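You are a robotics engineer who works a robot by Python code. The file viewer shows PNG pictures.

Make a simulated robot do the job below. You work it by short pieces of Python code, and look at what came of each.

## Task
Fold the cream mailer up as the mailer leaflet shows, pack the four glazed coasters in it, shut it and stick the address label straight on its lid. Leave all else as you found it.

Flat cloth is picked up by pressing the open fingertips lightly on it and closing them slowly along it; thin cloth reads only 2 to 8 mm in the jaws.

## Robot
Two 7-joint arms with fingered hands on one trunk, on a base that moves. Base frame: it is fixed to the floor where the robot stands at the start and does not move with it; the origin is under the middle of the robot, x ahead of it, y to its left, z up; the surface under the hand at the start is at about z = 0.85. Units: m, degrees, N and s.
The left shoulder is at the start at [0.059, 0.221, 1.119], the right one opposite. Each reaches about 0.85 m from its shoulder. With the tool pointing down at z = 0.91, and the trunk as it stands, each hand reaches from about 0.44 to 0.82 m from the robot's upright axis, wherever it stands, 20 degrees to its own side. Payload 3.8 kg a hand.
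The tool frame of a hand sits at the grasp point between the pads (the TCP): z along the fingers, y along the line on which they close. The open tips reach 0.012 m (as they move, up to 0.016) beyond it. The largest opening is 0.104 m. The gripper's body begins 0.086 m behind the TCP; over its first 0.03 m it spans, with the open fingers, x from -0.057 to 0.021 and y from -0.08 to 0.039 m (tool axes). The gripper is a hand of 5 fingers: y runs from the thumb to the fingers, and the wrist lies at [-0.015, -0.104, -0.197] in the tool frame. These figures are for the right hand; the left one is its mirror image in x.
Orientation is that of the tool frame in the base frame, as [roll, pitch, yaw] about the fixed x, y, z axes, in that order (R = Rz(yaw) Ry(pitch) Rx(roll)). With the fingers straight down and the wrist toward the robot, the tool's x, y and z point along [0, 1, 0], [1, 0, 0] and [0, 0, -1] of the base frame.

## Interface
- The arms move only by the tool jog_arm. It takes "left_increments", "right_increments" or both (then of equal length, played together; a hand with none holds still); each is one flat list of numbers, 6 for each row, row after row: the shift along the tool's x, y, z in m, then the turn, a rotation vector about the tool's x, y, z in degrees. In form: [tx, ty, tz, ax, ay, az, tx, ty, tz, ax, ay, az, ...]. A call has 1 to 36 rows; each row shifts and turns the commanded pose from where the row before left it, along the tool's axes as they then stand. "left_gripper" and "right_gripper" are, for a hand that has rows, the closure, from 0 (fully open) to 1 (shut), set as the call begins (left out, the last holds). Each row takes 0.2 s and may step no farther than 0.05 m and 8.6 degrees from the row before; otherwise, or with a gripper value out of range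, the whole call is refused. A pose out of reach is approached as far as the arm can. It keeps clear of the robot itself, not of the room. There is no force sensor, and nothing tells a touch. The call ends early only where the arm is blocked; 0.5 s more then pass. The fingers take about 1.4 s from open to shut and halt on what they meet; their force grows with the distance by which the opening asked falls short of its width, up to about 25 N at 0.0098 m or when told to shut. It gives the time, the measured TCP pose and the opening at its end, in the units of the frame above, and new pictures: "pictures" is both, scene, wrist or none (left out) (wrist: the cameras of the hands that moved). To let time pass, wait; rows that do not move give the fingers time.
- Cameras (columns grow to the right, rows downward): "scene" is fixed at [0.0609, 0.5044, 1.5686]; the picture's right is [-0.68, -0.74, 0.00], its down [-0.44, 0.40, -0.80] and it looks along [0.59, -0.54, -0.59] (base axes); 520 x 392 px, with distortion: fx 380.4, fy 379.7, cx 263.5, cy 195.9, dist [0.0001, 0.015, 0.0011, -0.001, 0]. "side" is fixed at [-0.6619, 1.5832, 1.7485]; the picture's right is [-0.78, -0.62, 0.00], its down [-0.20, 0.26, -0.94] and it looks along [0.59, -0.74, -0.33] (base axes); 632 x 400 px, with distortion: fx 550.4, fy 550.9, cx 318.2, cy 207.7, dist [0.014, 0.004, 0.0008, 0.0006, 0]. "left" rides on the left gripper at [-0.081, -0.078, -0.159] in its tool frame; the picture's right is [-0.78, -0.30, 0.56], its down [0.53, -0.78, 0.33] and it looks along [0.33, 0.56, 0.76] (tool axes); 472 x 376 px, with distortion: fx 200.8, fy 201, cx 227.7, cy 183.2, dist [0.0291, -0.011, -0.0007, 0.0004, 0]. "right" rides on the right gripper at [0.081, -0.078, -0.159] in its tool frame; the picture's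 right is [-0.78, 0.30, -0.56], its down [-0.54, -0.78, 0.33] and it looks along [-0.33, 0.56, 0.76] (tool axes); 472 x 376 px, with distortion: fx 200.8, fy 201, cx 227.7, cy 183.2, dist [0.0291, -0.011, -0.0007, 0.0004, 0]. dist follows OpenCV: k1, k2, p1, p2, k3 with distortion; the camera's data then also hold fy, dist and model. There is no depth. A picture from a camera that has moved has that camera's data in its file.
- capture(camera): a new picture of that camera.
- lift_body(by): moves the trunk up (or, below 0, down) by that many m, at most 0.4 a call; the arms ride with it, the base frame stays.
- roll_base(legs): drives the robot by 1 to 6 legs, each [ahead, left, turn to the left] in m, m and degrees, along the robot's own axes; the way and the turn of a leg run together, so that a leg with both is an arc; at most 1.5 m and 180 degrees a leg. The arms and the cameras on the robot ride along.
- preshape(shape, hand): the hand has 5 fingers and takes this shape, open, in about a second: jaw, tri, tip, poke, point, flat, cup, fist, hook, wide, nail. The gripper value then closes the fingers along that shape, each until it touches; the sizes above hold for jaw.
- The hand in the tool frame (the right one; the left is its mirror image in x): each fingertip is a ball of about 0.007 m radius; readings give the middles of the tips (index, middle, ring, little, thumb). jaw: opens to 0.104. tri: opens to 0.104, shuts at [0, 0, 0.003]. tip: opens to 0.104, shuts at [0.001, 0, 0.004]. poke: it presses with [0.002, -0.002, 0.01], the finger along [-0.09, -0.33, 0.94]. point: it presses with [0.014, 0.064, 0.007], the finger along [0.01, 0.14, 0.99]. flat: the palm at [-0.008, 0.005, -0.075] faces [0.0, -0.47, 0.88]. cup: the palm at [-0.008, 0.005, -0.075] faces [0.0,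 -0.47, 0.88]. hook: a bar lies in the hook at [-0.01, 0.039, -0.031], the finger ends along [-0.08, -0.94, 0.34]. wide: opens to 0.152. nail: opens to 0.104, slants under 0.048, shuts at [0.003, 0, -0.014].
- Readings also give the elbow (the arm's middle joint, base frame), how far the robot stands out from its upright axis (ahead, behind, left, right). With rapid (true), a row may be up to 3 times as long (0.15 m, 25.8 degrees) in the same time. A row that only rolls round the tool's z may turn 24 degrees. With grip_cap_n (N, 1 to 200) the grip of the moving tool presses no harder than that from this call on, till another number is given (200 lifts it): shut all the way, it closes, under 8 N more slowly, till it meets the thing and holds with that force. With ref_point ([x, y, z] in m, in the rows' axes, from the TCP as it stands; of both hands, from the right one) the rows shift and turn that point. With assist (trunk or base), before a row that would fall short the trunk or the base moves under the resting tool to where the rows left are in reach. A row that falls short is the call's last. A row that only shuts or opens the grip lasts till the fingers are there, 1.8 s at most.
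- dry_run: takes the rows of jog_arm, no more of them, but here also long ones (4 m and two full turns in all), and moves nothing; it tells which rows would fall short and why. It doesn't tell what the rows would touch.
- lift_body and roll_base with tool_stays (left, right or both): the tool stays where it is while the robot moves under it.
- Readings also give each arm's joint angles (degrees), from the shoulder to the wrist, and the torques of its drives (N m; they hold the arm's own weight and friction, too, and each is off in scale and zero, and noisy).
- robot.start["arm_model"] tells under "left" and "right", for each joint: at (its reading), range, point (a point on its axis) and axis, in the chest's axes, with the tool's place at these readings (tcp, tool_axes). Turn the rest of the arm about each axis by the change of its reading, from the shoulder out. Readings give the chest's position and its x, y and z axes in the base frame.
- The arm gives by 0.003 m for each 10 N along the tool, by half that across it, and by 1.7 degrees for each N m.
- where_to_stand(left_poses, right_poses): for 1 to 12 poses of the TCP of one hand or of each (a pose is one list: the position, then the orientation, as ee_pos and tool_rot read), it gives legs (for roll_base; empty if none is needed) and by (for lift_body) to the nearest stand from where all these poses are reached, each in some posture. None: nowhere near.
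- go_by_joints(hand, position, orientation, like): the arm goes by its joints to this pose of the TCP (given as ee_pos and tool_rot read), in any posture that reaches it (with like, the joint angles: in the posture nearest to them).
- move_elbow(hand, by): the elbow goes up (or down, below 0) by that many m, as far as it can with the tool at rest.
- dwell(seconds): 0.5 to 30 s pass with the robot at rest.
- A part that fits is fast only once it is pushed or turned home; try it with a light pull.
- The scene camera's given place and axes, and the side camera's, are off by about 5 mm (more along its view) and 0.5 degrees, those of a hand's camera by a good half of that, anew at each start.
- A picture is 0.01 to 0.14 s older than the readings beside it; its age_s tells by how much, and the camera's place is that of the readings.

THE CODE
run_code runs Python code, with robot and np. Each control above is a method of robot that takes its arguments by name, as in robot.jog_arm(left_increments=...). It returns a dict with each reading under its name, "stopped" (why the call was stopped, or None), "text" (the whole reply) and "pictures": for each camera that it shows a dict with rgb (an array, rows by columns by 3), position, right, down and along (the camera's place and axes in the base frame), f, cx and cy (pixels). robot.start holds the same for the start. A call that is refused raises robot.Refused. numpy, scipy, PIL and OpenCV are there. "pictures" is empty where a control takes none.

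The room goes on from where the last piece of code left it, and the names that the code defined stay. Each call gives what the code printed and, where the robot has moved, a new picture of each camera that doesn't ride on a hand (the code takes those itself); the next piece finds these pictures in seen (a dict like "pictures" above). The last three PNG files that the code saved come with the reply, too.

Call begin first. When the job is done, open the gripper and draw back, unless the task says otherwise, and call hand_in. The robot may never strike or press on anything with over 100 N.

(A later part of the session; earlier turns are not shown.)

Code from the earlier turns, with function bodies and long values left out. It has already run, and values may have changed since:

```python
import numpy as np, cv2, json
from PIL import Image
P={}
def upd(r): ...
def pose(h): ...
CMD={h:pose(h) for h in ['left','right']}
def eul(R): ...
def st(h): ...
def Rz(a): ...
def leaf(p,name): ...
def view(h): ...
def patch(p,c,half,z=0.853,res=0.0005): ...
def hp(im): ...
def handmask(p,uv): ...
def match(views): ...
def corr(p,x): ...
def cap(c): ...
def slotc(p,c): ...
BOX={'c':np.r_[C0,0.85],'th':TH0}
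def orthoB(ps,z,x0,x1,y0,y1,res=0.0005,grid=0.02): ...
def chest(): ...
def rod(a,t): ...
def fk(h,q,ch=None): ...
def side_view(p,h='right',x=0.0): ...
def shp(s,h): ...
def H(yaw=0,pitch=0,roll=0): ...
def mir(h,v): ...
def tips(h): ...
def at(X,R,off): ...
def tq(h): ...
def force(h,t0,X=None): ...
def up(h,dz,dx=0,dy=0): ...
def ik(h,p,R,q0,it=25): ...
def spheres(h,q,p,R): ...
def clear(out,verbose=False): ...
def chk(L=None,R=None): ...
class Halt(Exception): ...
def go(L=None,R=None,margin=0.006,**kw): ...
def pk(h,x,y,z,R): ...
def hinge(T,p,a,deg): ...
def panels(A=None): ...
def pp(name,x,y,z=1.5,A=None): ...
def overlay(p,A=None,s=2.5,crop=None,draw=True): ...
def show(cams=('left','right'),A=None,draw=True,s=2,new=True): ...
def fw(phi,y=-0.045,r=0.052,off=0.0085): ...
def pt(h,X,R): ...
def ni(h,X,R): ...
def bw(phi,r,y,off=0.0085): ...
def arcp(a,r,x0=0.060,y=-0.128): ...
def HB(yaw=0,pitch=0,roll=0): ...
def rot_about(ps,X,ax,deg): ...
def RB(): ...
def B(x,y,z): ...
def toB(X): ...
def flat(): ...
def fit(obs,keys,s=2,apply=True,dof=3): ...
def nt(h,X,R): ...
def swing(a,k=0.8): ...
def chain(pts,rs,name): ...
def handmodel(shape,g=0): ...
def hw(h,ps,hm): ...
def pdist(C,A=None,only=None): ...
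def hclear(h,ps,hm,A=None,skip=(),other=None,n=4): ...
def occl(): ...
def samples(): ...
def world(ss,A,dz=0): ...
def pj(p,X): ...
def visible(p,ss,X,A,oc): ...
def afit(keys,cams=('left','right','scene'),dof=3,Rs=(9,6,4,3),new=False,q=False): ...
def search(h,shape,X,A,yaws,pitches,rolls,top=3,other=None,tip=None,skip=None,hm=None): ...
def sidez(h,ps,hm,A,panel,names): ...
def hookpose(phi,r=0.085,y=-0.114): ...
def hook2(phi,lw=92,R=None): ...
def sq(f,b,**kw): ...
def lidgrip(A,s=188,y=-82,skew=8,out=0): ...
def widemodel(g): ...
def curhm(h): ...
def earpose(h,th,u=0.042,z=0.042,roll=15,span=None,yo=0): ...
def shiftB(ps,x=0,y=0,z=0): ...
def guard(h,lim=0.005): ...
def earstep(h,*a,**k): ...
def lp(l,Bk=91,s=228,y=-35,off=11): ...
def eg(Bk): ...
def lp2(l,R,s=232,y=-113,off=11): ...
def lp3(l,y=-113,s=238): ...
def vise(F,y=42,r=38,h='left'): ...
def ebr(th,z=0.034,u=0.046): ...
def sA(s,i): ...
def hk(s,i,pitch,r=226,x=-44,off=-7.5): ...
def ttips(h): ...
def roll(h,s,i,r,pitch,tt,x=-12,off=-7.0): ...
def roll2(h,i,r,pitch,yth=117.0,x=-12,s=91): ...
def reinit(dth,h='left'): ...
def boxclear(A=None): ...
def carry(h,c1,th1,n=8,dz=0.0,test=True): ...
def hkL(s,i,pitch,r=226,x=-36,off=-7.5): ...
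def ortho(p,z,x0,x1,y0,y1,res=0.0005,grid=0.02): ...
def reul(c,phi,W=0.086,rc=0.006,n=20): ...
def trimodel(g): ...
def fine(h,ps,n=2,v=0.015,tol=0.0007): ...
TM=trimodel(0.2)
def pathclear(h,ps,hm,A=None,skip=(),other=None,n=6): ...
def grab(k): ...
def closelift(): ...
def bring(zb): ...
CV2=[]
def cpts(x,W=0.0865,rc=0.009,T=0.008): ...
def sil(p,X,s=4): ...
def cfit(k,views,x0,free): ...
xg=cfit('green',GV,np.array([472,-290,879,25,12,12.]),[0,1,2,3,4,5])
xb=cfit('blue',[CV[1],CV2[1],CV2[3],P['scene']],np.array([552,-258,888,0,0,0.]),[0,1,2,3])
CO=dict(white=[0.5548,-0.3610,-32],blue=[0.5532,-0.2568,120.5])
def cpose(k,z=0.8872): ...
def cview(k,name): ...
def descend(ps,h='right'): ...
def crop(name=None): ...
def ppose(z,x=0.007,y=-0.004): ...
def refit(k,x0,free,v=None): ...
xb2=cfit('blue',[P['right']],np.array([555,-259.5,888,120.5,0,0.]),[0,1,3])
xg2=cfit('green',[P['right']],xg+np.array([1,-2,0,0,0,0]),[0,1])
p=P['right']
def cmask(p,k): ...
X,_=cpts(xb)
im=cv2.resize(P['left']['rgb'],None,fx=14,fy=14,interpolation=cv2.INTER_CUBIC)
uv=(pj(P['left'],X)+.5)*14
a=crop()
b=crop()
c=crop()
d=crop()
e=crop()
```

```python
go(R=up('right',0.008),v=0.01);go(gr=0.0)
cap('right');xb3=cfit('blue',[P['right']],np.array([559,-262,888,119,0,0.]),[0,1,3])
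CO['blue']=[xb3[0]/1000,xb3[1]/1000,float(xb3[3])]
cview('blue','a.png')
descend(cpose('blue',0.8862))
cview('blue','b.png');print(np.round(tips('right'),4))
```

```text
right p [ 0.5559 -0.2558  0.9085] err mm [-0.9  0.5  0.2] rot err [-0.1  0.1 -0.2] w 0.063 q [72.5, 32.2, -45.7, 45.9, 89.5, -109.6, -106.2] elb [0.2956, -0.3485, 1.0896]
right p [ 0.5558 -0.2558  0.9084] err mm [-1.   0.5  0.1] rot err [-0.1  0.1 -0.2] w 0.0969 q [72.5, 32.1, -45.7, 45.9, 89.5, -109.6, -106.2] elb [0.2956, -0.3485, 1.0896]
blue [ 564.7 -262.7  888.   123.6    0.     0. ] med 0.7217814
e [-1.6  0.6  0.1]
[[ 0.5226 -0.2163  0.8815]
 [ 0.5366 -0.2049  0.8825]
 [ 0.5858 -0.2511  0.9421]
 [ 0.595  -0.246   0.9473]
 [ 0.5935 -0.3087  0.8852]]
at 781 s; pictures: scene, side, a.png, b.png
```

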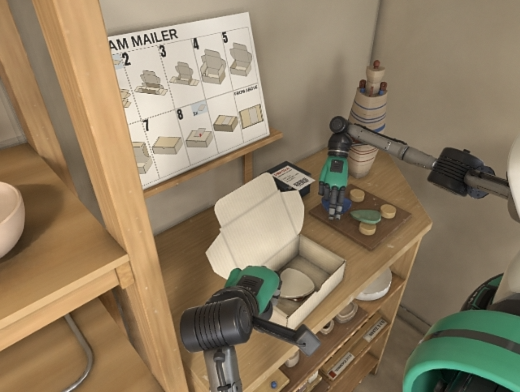

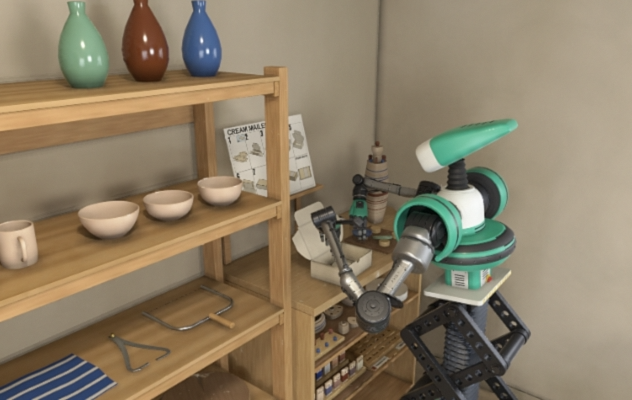

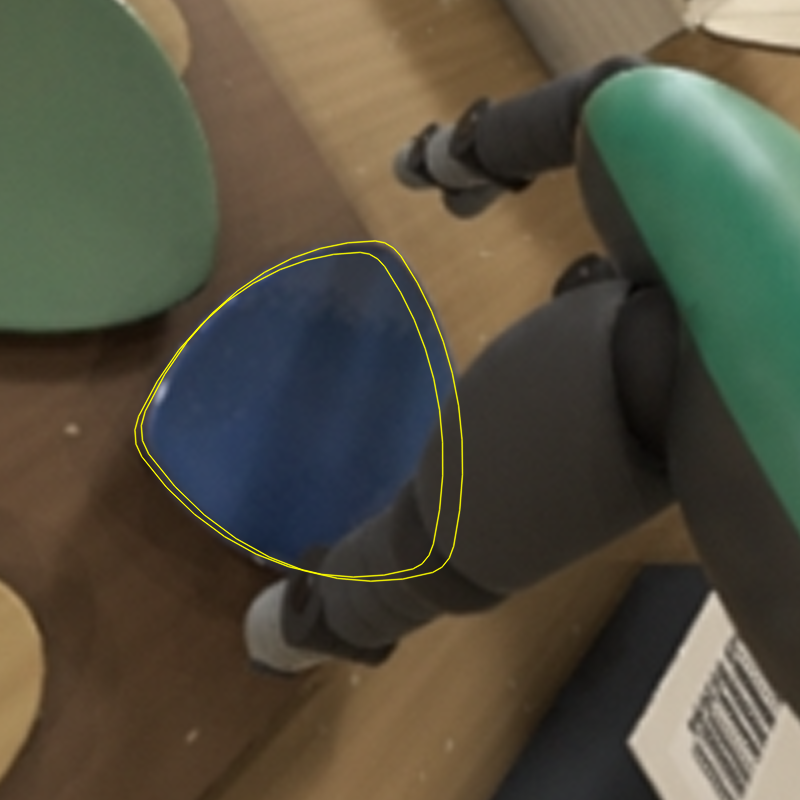

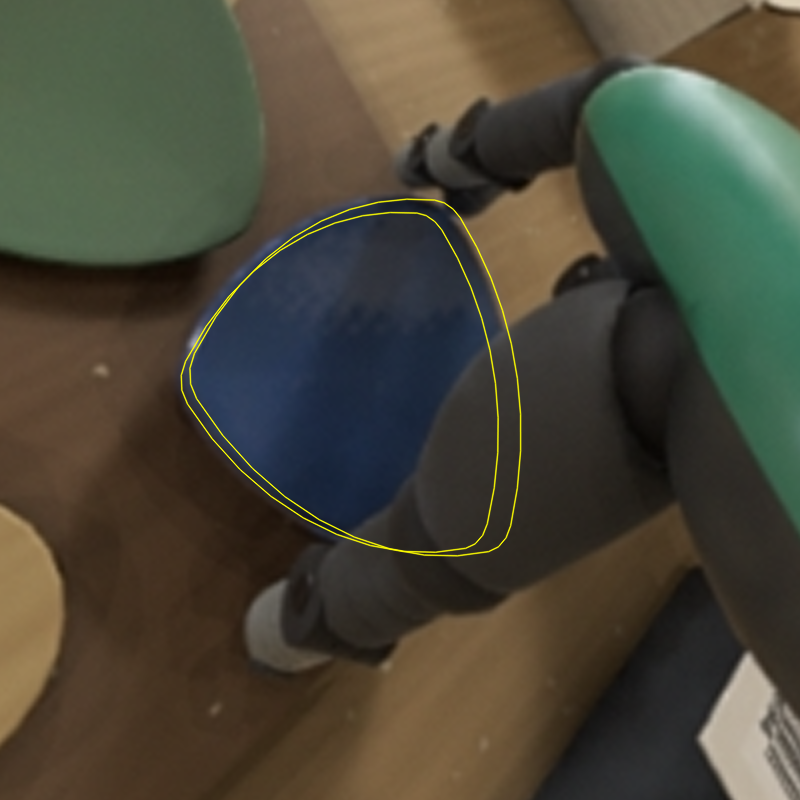

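```python
go(gr=1.0,cap=7);upd(robot.dwell(seconds=0.6));st('right')
go(gr=1.0,cap=10);upd(robot.dwell(seconds=0.6));st('right');print(np.round(tips('right'),4));z0=pose('right')[0][2]
a=crop()
go(R=up('right',0.006),v=0.008);b=crop()
upd(robot.dwell(seconds=2));c=crop();st('right');print(np.round(ttips('right')*1000,1))
Image.fromarray(np.hstack([a,b,c])).save('a.png')
```

```text
right p [ 0.5614 -0.2589  0.8859] err mm [-1.1  1.1 -0.5] rot err [-0.1  0.1 -0.2] w 0.0871 q [74.2, 28.6, -47.6, 37.1, 87.0, -109.4, -114.3] elb [0.3014, -0.3299, 1.0922]
right p [ 0.5612 -0.2587  0.8861] err mm [-1.3  1.3 -0.3] rot err [ 0.   0.1 -0.2] w 0.0871 q [74.2, 28.6, -47.6, 37.1, 87.0, -109.4, -114.3] elb [0.3014, -0.3299, 1.0922]
right p [ 0.5612 -0.2587  0.8862] err mm [-1.3  1.3 -0.2] rot err [ 0.   0.1 -0.2] w 0.0877 q [74.2, 28.5, -47.6, 37.1, 87.0, -109.4, -114.3] elb [0.3014, -0.3299, 1.0922]
right p [ 0.5612 -0.2587  0.8861] err mm [-1.3  1.3 -0.3] rot err [ 0.   0.1 -0.2] w 0.0877 q [74.2, 28.5, -47.6, 37.0, 87.0, -109.4, -114.3] elb [0.3014, -0.3299, 1.0922]
[[ 0.5263 -0.2216  0.882 ]
 [ 0.5421 -0.2132  0.8817]
 [ 0.5847 -0.2489  0.9521]
 [ 0.5958 -0.2429  0.9566]
 [ 0.587  -0.2975  0.8826]]
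right p [ 0.5614 -0.2596  0.8912] err mm [-1.1  0.4 -1.2] rot err [-0.1  0.1 -0.2] w 0.0877 q [74.5, 28.8, -47.4, 37.7, 87.1, -109.9, -113.6] elb [0.3024, -0.3296, 1.091]
right p [ 0.5618 -0.2595  0.8914] err mm [-0.7  0.5 -1. ] rot err [-0.1  0.1 -0.2] w 0.0855 q [74.6, 28.7, -47.4, 37.6, 87.1, -109.9, -113.7] elb [0.3048, -0.3316, 1.0932]
[[  8.3  48.4   5. ]
 [ -9.1  48.5   4.5]
 [-24.9  -4.7 -66.1]
 [-37.5  -5.7 -70.6]
 [ -0.2 -46.6   3.4]]
at 789 s; pictures: scene, side, a.png
```

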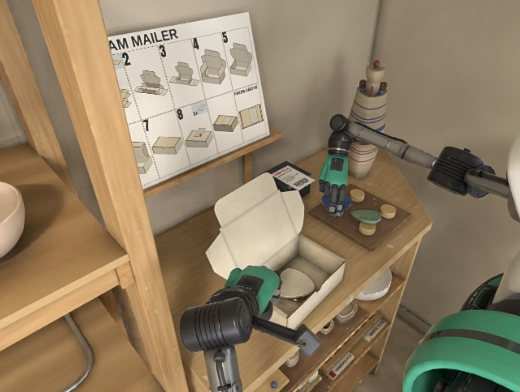

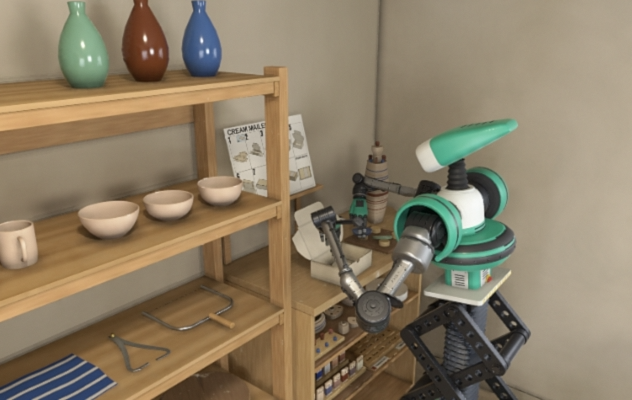

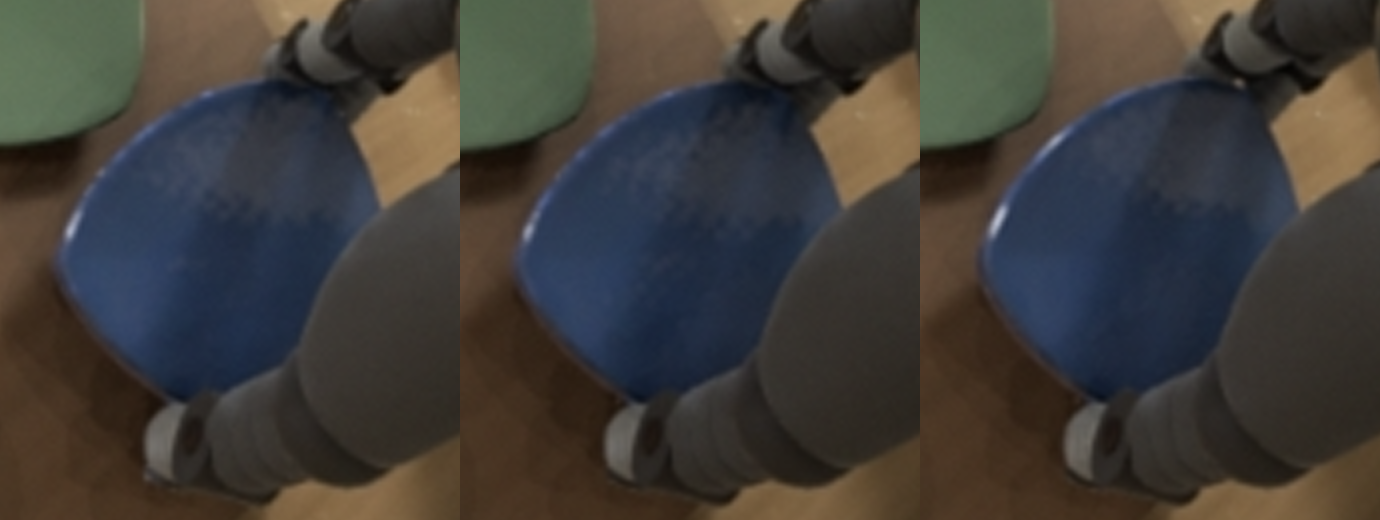

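```python
go(R=up('right',0.008),v=0.01);d=crop();upd(robot.dwell(seconds=2.5));e=crop();st('right');print(np.round(ttips('right')*1000,1))
Image.fromarray(np.hstack([c,d,e])).save('a.png')
cap('left');Image.fromarray(overlay(P['left'],None,12,(220,60,290,125),False)).save('c.png')
```

```text
right p [ 0.5635 -0.2603  0.9003] err mm [ 1.  -0.3 -0.1] rot err [-0.1  0.1 -0.2] w 0.0855 q [74.9, 29.2, -47.0, 38.6, 87.2, -110.7, -112.8] elb [0.3021, -0.3363, 1.0967]
right p [ 0.5633 -0.2604  0.9002] err mm [ 0.8 -0.4 -0.2] rot err [-0.1  0.1 -0.2] w 0.0855 q [74.9, 29.2, -47.0, 38.5, 87.2, -110.7, -112.8] elb [0.3021, -0.3363, 1.0967]
[[  8.3  48.4   5. ]
 [ -9.1  48.5   4.5]
 [-24.9  -4.7 -66.1]
 [-37.5  -5.7 -70.6]
 [ -0.2 -46.6   3.4]]
at 792 s; pictures: scene, side, a.png, c.png
```

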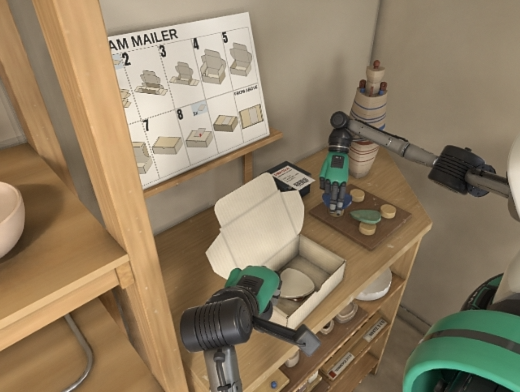

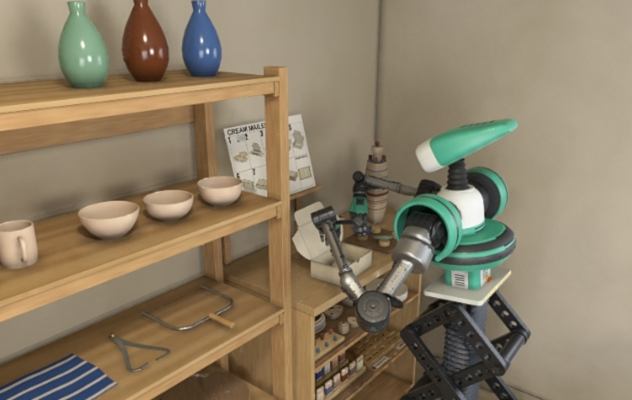

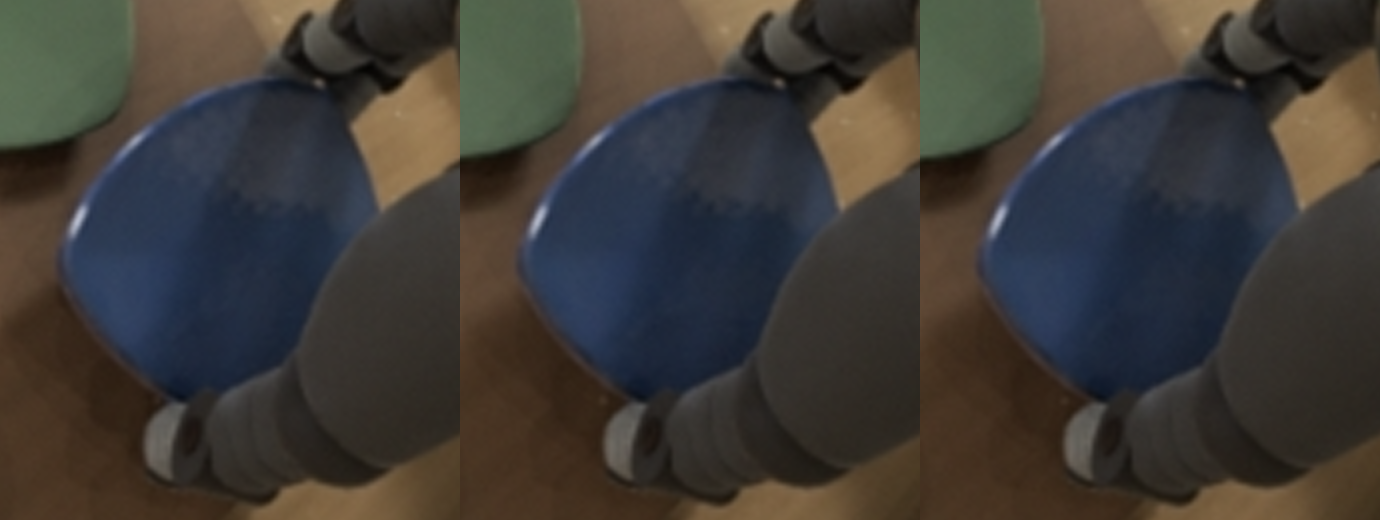

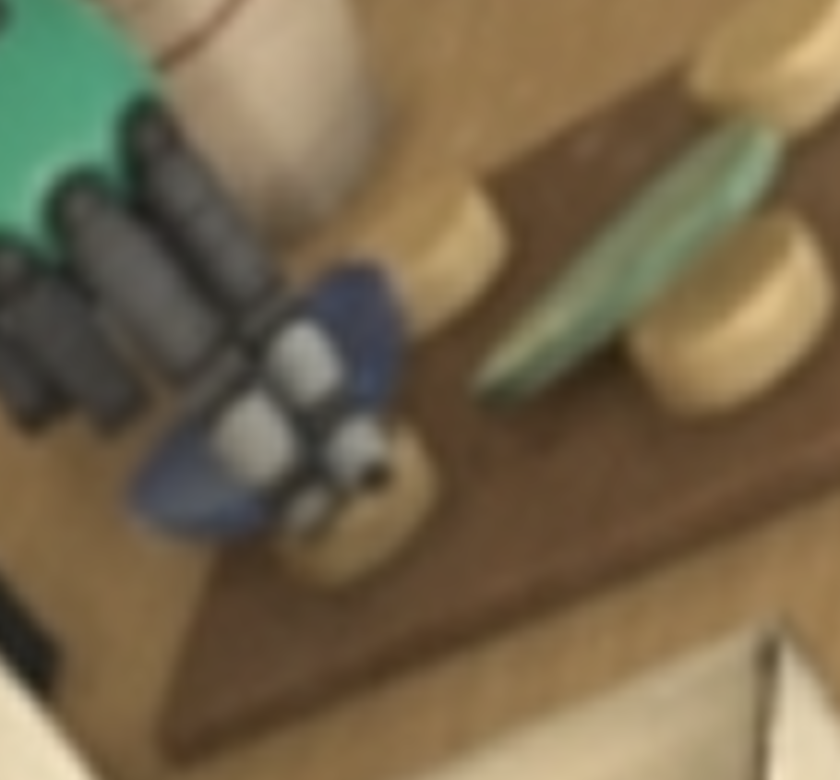

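```python
BOX['c']=np.array([0.4487,0.0388,0.85]);BOX['th']=4.3
p,R=CMD['right']
path=[(np.array([0.545,-0.255,0.915]),H(120,0)),(np.array([0.47,-0.22,0.92]),H(105,0)),(np.array([0.44,-0.15,0.95]),H(94,0)),ppose(0.10)]
print(pathclear('right',path,TM),chk(R=path))
go(R=path,v=0.03,w=6)
a=crop()
go(R=ppose(0.042,y=-0.006),v=0.025)
b=crop();Image.fromarray(np.hstack([a,b])).save('a.png')
cap('left');Image.fromarray(overlay(P['left'],None,8,(215,110,315,220),False)).save('c.png')
```

```text
{'right vase': (0.022, 0, 'wrist')} {'right': array([ 61.,  23., -50.,  95.,  79., -84., -35.])}
[(-0.4, 'coasters', 'indtip'), (26.2, 'iR', 'indtip'), (26.3, 'sR', 'indtip'), (41.3, 'eFR', 'indtip')] {'right shelf': (0.267, 21, 'palm'), 'right ledge': (0.132, 0, 'wrist'), 'right leaflet': (0.163, 0, 'wrist'), 'right beam': (0.194, 0, 'wrist'), 'right wall': (0.155, 0, 'wrist'), 'right table': (0.112, 21, 'elbow'), 'right disp': (0.069, 0, 'palm'), 'right vase': (0.022, 0, 'wrist'), 'right coasters': (0.075, 0, 'palm'), 'arms': (0.175, 21, 'palm-palm')}
right p [0.4557 0.0397 0.9505] err mm [0.  0.6 0.5] rot err [ 0.3  0.1 -0.1] w 0.083 q [63.1, 24.1, -52.0, 95.3, 81.3, -81.9, -34.3] elb [0.2891, -0.3112, 1.0351]
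right p [0.4558 0.0353 0.8924] err mm [-0.  -1.8  0.4] rot err [ 0.3  0.1 -0.1] w 0.0844 q [58.4, 25.6, -55.0, 93.8, 79.2, -76.3, -38.7] elb [0.2733, -0.3166, 1.018]
at 797 s; pictures: scene, side, a.png, c.png
```

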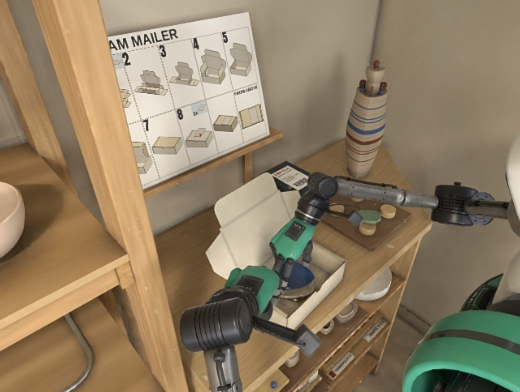

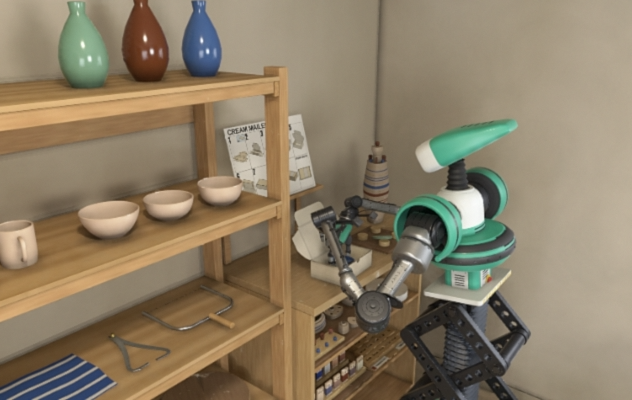

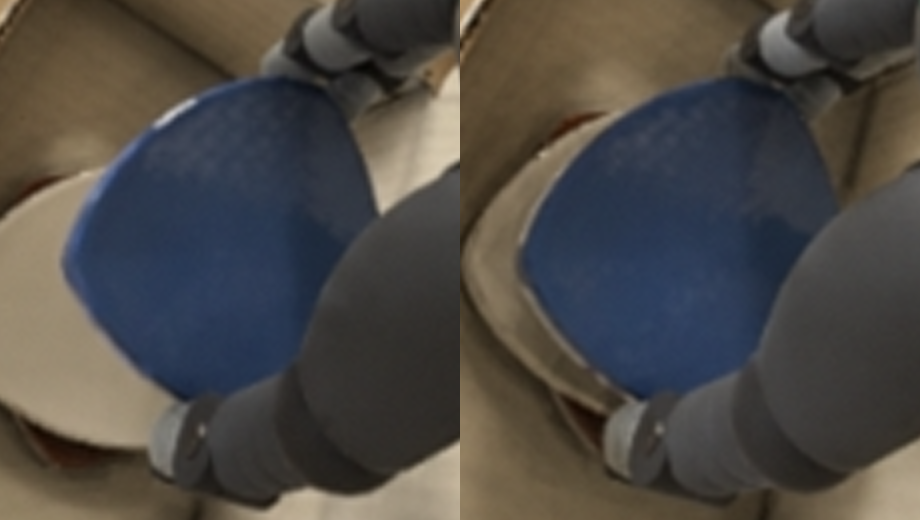

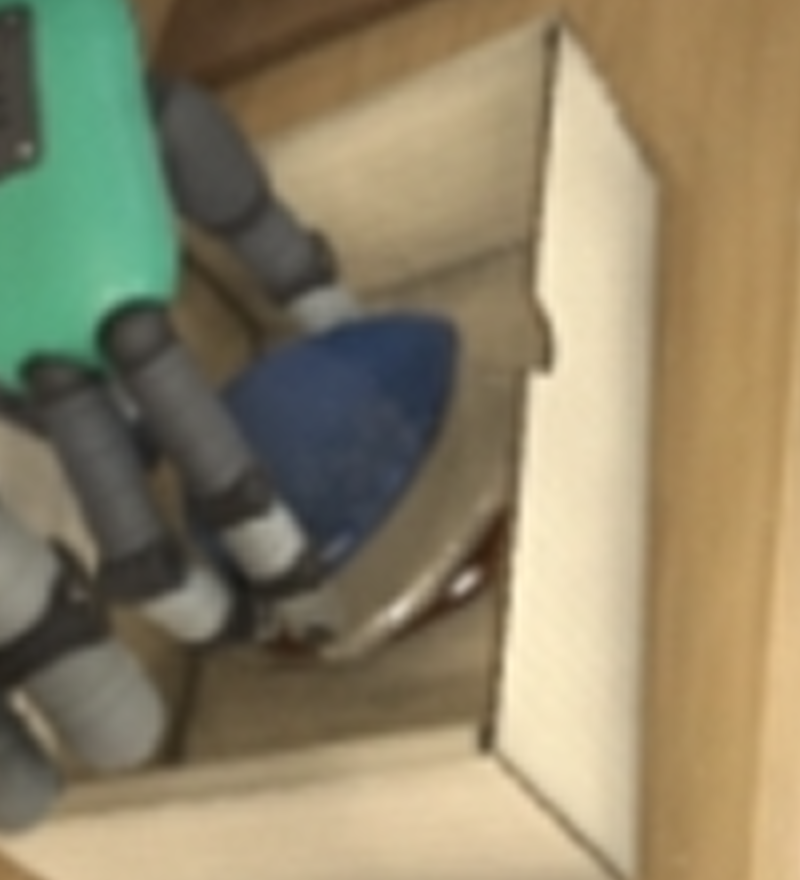

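```python
go(R=ppose(0.0295,x=0.004,y=-0.005),v=0.008)
go(gr=0.0,cap=10);upd(robot.dwell(seconds=0.5))
go(R=ppose(0.105),v=0.03)
p=cap('right');Image.fromarray(cv2.resize(p['rgb'],None,fx=4,fy=4,interpolation=cv2.INTER_CUBIC)[500:1400,200:1100]).save('a.png')
def gpose(x,back=0.0,off=0.0038,dz=0.0005,ax=0.0):
    X,Rg=cpts(x);n=Rg[:,2];u=Rg[:,0];R=np.c_[np.cross(u,-n),u,-n]
    return (x[:3]/1000+(off+ax)*u+n*(back+dz),R)
G=gpose(xg);print(np.round(G[0],4),np.round(eul(G[1]),1))
for g in(0.1,0.2):
    t=np.array([[.009,.059*(1-g)+.007*g,.004],[-.009,.059*(1-g)+.007*g,.004],[0,-.06*(1-g)-.007*g,.003]]);W=G[0]+t@G[1].T;print(np.round(W,4),np.round(np.linalg.norm(W[:,:2]-[0.5532,-0.2568],axis=1)-0.0285,4))
path=[(np.array([0.44,-0.15,0.96]),H(80,0)),(np.array([0.47,-0.28,0.96]),H(30,0)),gpose(xg,0.05),gpose(xg,0.025)]
print(pathclear('right',path,trimodel(0)),chk(R=path))
go(R=path[:2],v=0.05,w=7);go(gr=0.08);go(R=path[2:],v=0.04,w=6)
p=cap('right');xg3=cfit('green',[p],xg.copy(),[0,1,3])
def gview(x,name):
    p=cap('right');im=cv2.resize(p['rgb'],None,fx=4,fy=4,interpolation=cv2.INTER_CUBIC)
    X,_=cpts(x);uv=(pj(p,X)+.5)*4-.5;n=len(X)//2
    cv2.polylines(im,[np.int32(uv[:n]*16),np.int32(uv[n:]*16)],True,(255,255,0),1,cv2.LINE_AA,4)
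    for z in(0.879,0.862):
        a=np.linspace(0,2*np.pi,30);uv=(pj(p,np.c_[0.5532+.0215*np.cos(a),-0.2568+.0215*np.sin(a),np.full(30,z)])+.5)*4-.5;cv2.polylines(im,[np.int32(uv*16)],True,(255,0,0),1,cv2.LINE_AA,4)
    Image.fromarray(im[480:1280,500:1300]).save(name)
gview(xg3,'b.png')
```

```text
right p [0.4517 0.0376 0.8806] err mm [-1.1 -0.3  1.1] rot err [ 0.3  0.2 -0.2] w 0.0844 q [57.2, 25.6, -55.6, 93.8, 78.3, -75.1, -39.2] elb [0.272, -0.3119, 1.0112]
right p [0.452  0.0375 0.8811] err mm [-0.8 -0.4  1.6] rot err [ 0.3  0.1 -0.2] w 0.1028 q [57.2, 25.6, -55.5, 93.8, 78.3, -75.1, -39.2] elb [0.272, -0.3119, 1.0112]
right p [0.4552 0.0402 0.9552] err mm [-0.5  1.1  0.2] rot err [ 0.3  0.1 -0.1] w 0.1028 q [63.8, 24.4, -52.0, 95.6, 81.9, -82.1, -34.0] elb [0.2891, -0.3108, 1.0355]
[ 0.4763 -0.2902  0.8815] [-172.7  -16.7  114.8]
[[ 0.5194 -0.2574  0.8737]
 [ 0.5266 -0.273   0.8686]
 [ 0.4272 -0.3142  0.8853]] [0.0053 0.0027 0.11  ]
[[ 0.5148 -0.2597  0.8744]
 [ 0.522  -0.2754  0.8692]
 [ 0.4319 -0.3119  0.8847]] [0.0101 0.0078 0.1047]
{} {'right': array([ 35.,  72., -30., 101.,  92., -64.,  -3.])}
[(-7.0, 'coasters', 'midtip'), (33.3, 'iR', 'thtip'), (35.1, 'table', 'midtip'), (35.6, 'sR', 'thtip')] {'right shelf': (0.287, 0, 'palm'), 'right ledge': (0.163, 0, 'wrist'), 'right leaflet': (0.179, 0, 'wrist'), 'right beam': (0.258, 0, 'wrist'), 'right wall': (0.264, 22, 'palm'), 'right table': (0.098, 24, 'palm'), 'right disp': (0.109, 24, 'palm'), 'right vase': (0.08, 22, 'palm'), 'right coasters': (0.055, 24, 'palm'), 'arms': (0.188, 0, 'palm-palm')}
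right p [ 0.4694 -0.2808  0.9608] err mm [-0.6 -0.8  0.8] rot err [ 0.1 -0.  -0.1] w 0.1028 q [33.7, 83.9, -27.6, 119.5, 82.0, -55.5, 5.5] elb [0.0991, -0.5072, 1.1462]
right p [ 0.4692 -0.2807  0.9607] err mm [-0.8 -0.7  0.7] rot err [-0.  -0.1  0. ] w 0.0965 q [33.7, 83.9, -27.6, 119.6, 81.9, -55.6, 5.4] elb [0.0991, -0.5072, 1.1462]
right p [ 0.481  -0.2948  0.9067] err mm [-1.2  0.6  1.4] rot err [0.2 0.1 0.1] w 0.0963 q [34.5, 71.9, -29.5, 100.8, 92.6, -64.1, -2.7] elb [0.125, -0.4874, 1.0925]
green [ 473.5 -291.4  881.5   23.5   12.2   13.6] med 0.6708219
at 806 s; pictures: scene, side, a.png, b.png
```

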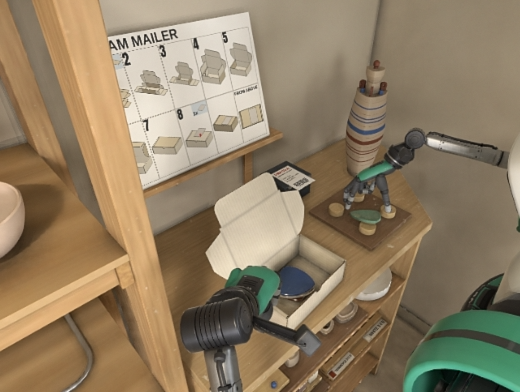

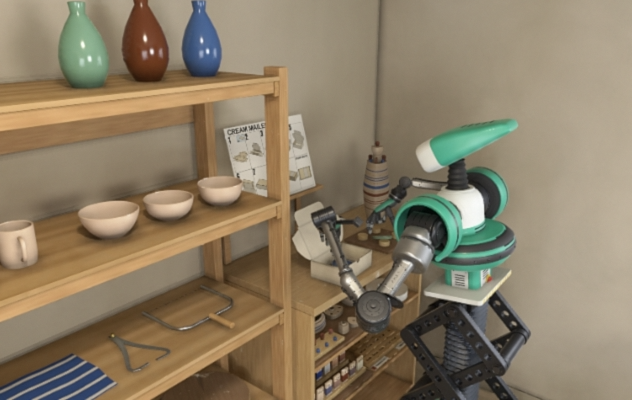

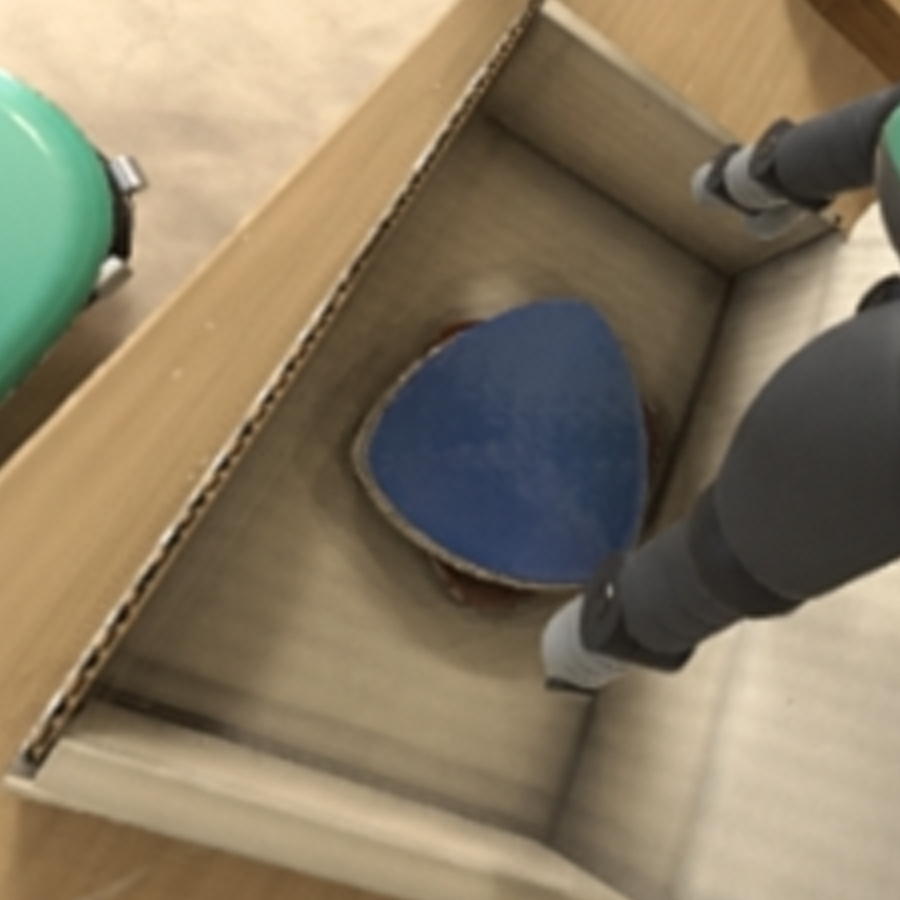

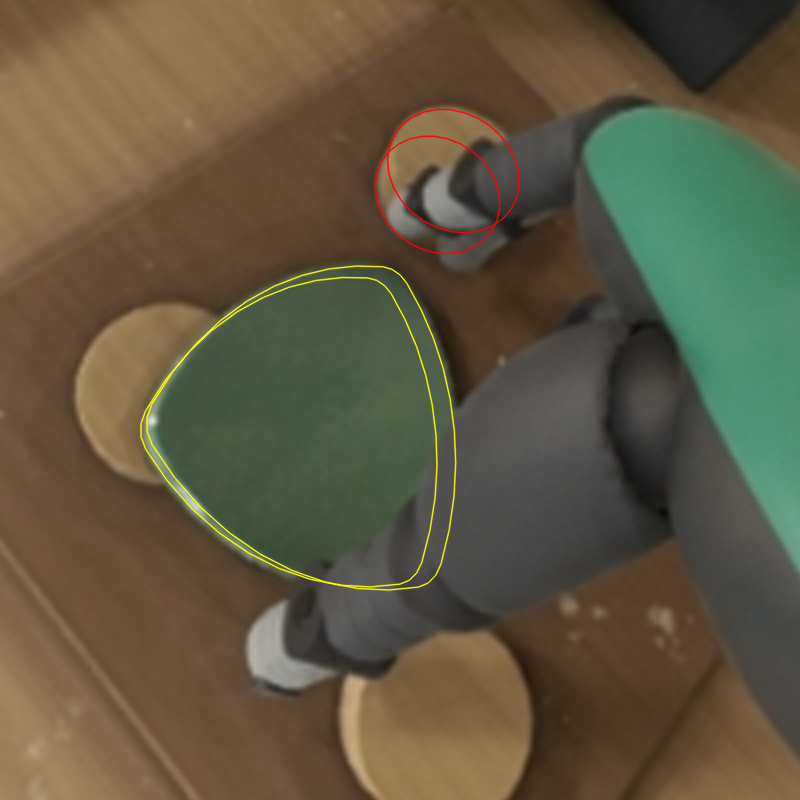

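```python
def propclear(ps,g):
    hm=trimodel(g);C=hw('right',ps,hm);r=np.linalg.norm(C[:,:2]-[0.5532,-0.2568],axis=1)-0.0215;z=C[:,2]-0.879
    d=np.where(z>0,np.hypot(np.maximum(r,0),z),r)-hm[2];j=d.argmin();b=(C[:,2]-hm[2]-0.862);k=b.argmin();return round(d[j]*1000,1),hm[0][j],round(b[k]*1000,1),hm[0][k]
xg4=(xg+xg3)/2
for g in(0.08,0.12):
  for ax in(0,-0.002):
    G=gpose(xg4,ax=ax,dz=0.0008);print(g,ax,[propclear((G[0]+np.array([0,0,h]),G[1]),g) for h in(0,0.008,0.016)])
go(gr=0.11);print(np.round(ttips('right')*1000,1))
G=gpose(xg4,ax=-0.0015,dz=0.0008)
go(R=(G[0]+np.array([0,0,0.022]),G[1]),v=0.02)
descend(G);gview(xg4,'a.png');print(np.round(tips('right'),4))
cap('left');Image.fromarray(overlay(P['left'],None,12,(230,55,310,120),False)).save('c.png')
```

```text
0.08 0 [(np.float64(-2.5), 'mid2', np.float64(-0.1), 'midtip'), (np.float64(0.4), 'mid2', np.float64(7.9), 'midtip'), (np.float64(3.6), 'midtip', np.float64(15.9), 'midtip')]
0.08 -0.002 [(np.float64(-0.8), 'mid2', np.float64(0.2), 'midtip'), (np.float64(2.2), 'mid2', np.float64(8.2), 'midtip'), (np.float64(5.4), 'midtip', np.float64(16.2), 'midtip')]
0.12 0 [(np.float64(-0.9), 'mid2', np.float64(0.1), 'midtip'), (np.float64(2.2), 'mid2', np.float64(8.1), 'midtip'), (np.float64(5.5), 'midtip', np.float64(16.1), 'midtip')]
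0.12 -0.002 [(np.float64(0.9), 'mid2', np.float64(0.4), 'midtip'), (np.float64(4.0), 'mid2', np.float64(8.4), 'midtip'), (np.float64(7.4), 'midtip', np.float64(16.4), 'midtip')]
right p [ 0.4812 -0.2946  0.9064] err mm [-1.   0.8  1.1] rot err [0.2 0.1 0.1] w 0.0952 q [34.5, 71.9, -29.5, 100.9, 92.6, -64.1, -2.7] elb [0.125, -0.4874, 1.0925]
[[  8.3  53.2   4.7]
 [ -9.4  51.9   3. ]
 [-25.1  -7.3 -57.3]
 [-35.7  -8.4 -62.5]
 [ -0.1 -51.5   3.6]]
right p [ 0.4742 -0.2901  0.9049] err mm [-1.2  0.7  0.9] rot err [ 0.3  0.2 -0. ] w 0.0922 q [33.1, 73.4, -29.3, 103.2, 92.5, -62.4, -0.8] elb [0.1206, -0.4935, 1.096]
e [ 0.4 -0.5  2.2]
[[ 0.5186 -0.2599  0.877 ]
 [ 0.5251 -0.2739  0.872 ]
 [ 0.4922 -0.3279  0.9302]
 [ 0.4977 -0.3407  0.9337]
 [ 0.4275 -0.3154  0.8873]]
at 809 s; pictures: scene, side, a.png, c.png
```

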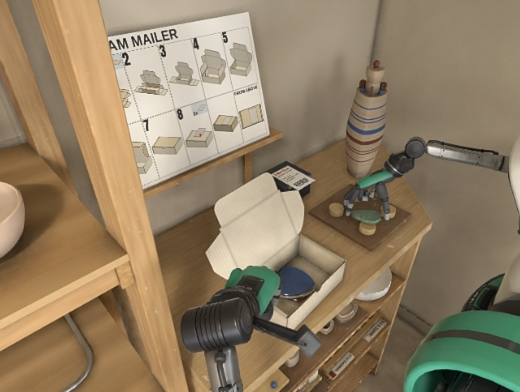

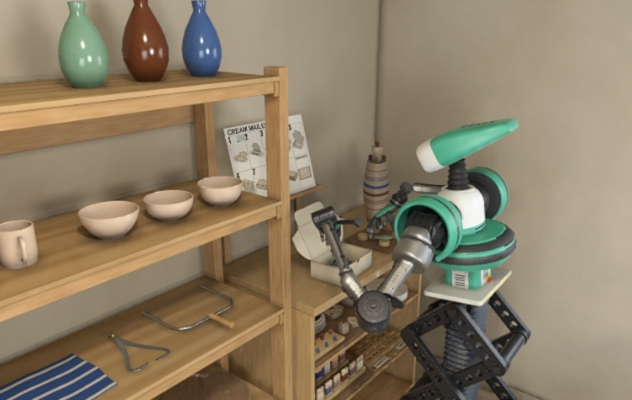

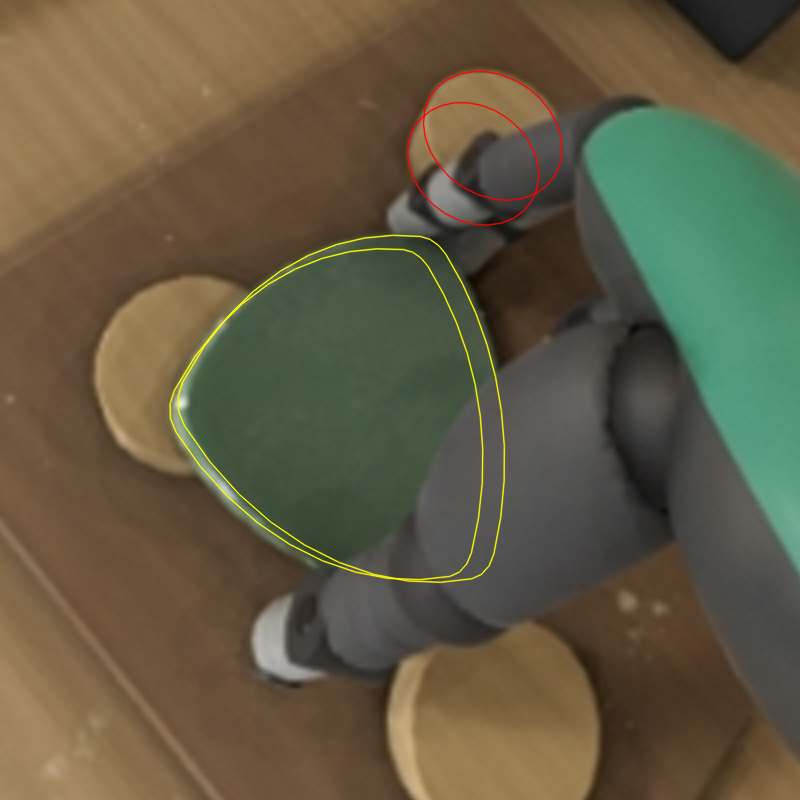

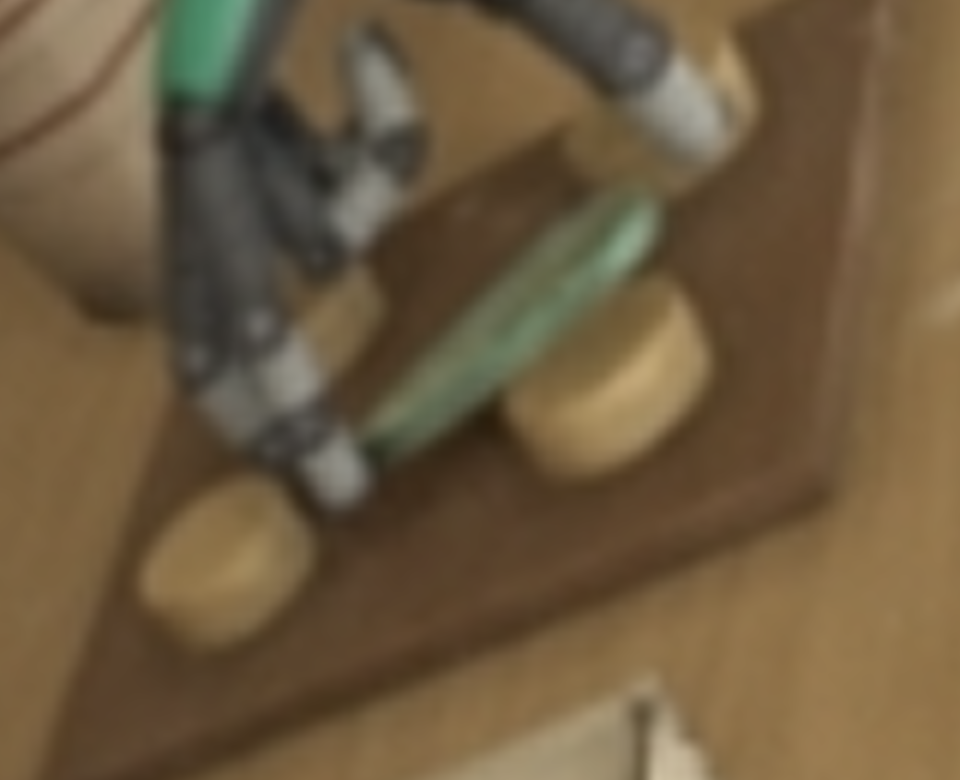

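```python
go(R=up('right',-0.003),v=0.008);print(np.round(tips('right'),4))
X,Rg=cpts(xg4);print('tips in coaster frame',np.round((tips('right')[[0,1,4]]-xg4[:3]/1000)@Rg*1000,1))
gview(xg4,'a.png')
```

```text
right p [ 0.4761 -0.2919  0.8821] err mm [-0.2 -0.9  4.4] rot err [ 0.7 -0.9 -0.4] w 0.0907 q [30.6, 72.6, -29.9, 102.0, 91.7, -58.8, -2.7] elb [0.1203, -0.4904, 1.0916]
[[ 0.5191 -0.2607  0.8753]
 [ 0.5251 -0.2768  0.871 ]
 [ 0.492  -0.3289  0.928 ]
 [ 0.4975 -0.3417  0.9314]
 [ 0.4276 -0.3157  0.8848]]
tips in coaster frame [[ 55.3   7.1  -1.5]
 [ 54.  -10.5  -0.8]
 [-51.5  -2.1  -2.6]]
at 809 s; pictures: scene, side, a.png
```

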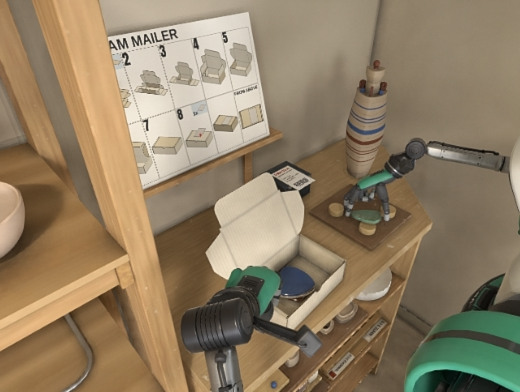

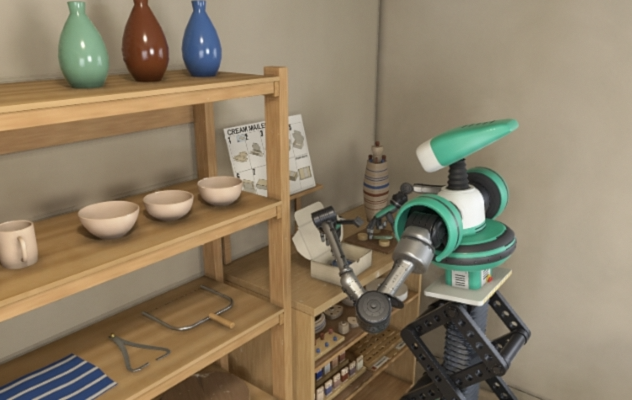

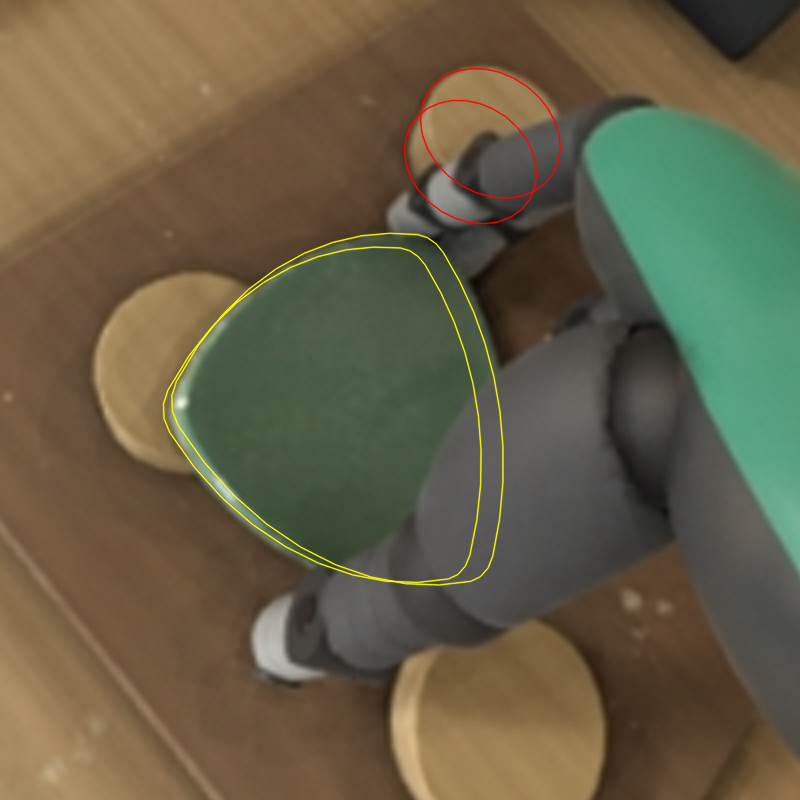

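```python
go(R=up('right',0.0012),v=0.008)
a=crop()
go(gr=1.0,cap=7);upd(robot.dwell(seconds=0.6));st('right')
print('tips in coaster frame',np.round((tips('right')[[0,1,4]]-xg4[:3]/1000)@Rg*1000,1),np.round(tips('right')[:,2],4))
b=crop()
go(gr=1.0,cap=9);upd(robot.dwell(seconds=0.6));c=crop();st('right')
Image.fromarray(np.hstack([a,b,c])).save('a.png')
cap('left');Image.fromarray(overlay(P['left'],None,12,(230,55,310,120),False)).save('c.png')
```

```text
right p [ 0.4755 -0.2919  0.8822] err mm [-0.8 -0.9  3.3] rot err [ 0.6 -0.8 -0.3] w 0.0907 q [30.6, 72.7, -29.9, 102.1, 91.7, -58.9, -2.6] elb [0.1191, -0.4885, 1.0941]
right p [ 0.476  -0.2915  0.8828] err mm [-0.3 -0.5  3.9] rot err [ 0.4 -0.8 -0.2] w 0.0824 q [30.9, 72.5, -30.0, 102.0, 91.6, -59.3, -2.6] elb [0.1204, -0.4901, 1.0909]
right p [ 0.4759 -0.2915  0.8828] err mm [-0.4 -0.5  3.9] rot err [ 0.4 -0.7 -0.2] w 0.0829 q [30.9, 72.4, -30.0, 101.9, 91.5, -59.3, -2.6] elb [0.1204, -0.4901, 1.0909]
tips in coaster frame [[ 51.5   8.7  -1.4]
 [ 52.4  -8.9  -2. ]
 [-44.   -0.7  -1.8]] [0.8762 0.8705 0.9366 0.939  0.885 ]
right p [ 0.4759 -0.2914  0.8826] err mm [-0.4 -0.4  3.7] rot err [ 0.5 -0.7 -0.3] w 0.0804 q [30.8, 72.5, -30.0, 102.0, 91.6, -59.2, -2.6] elb [0.1204, -0.4901, 1.0909]
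right p [ 0.476  -0.2914  0.8827] err mm [-0.3 -0.4  3.8] rot err [ 0.5 -0.7 -0.3] w 0.0805 q [30.8, 72.5, -30.0, 102.0, 91.6, -59.2, -2.6] elb [0.1204, -0.4901, 1.0909]
at 813 s; pictures: scene, side, a.png, c.png
```

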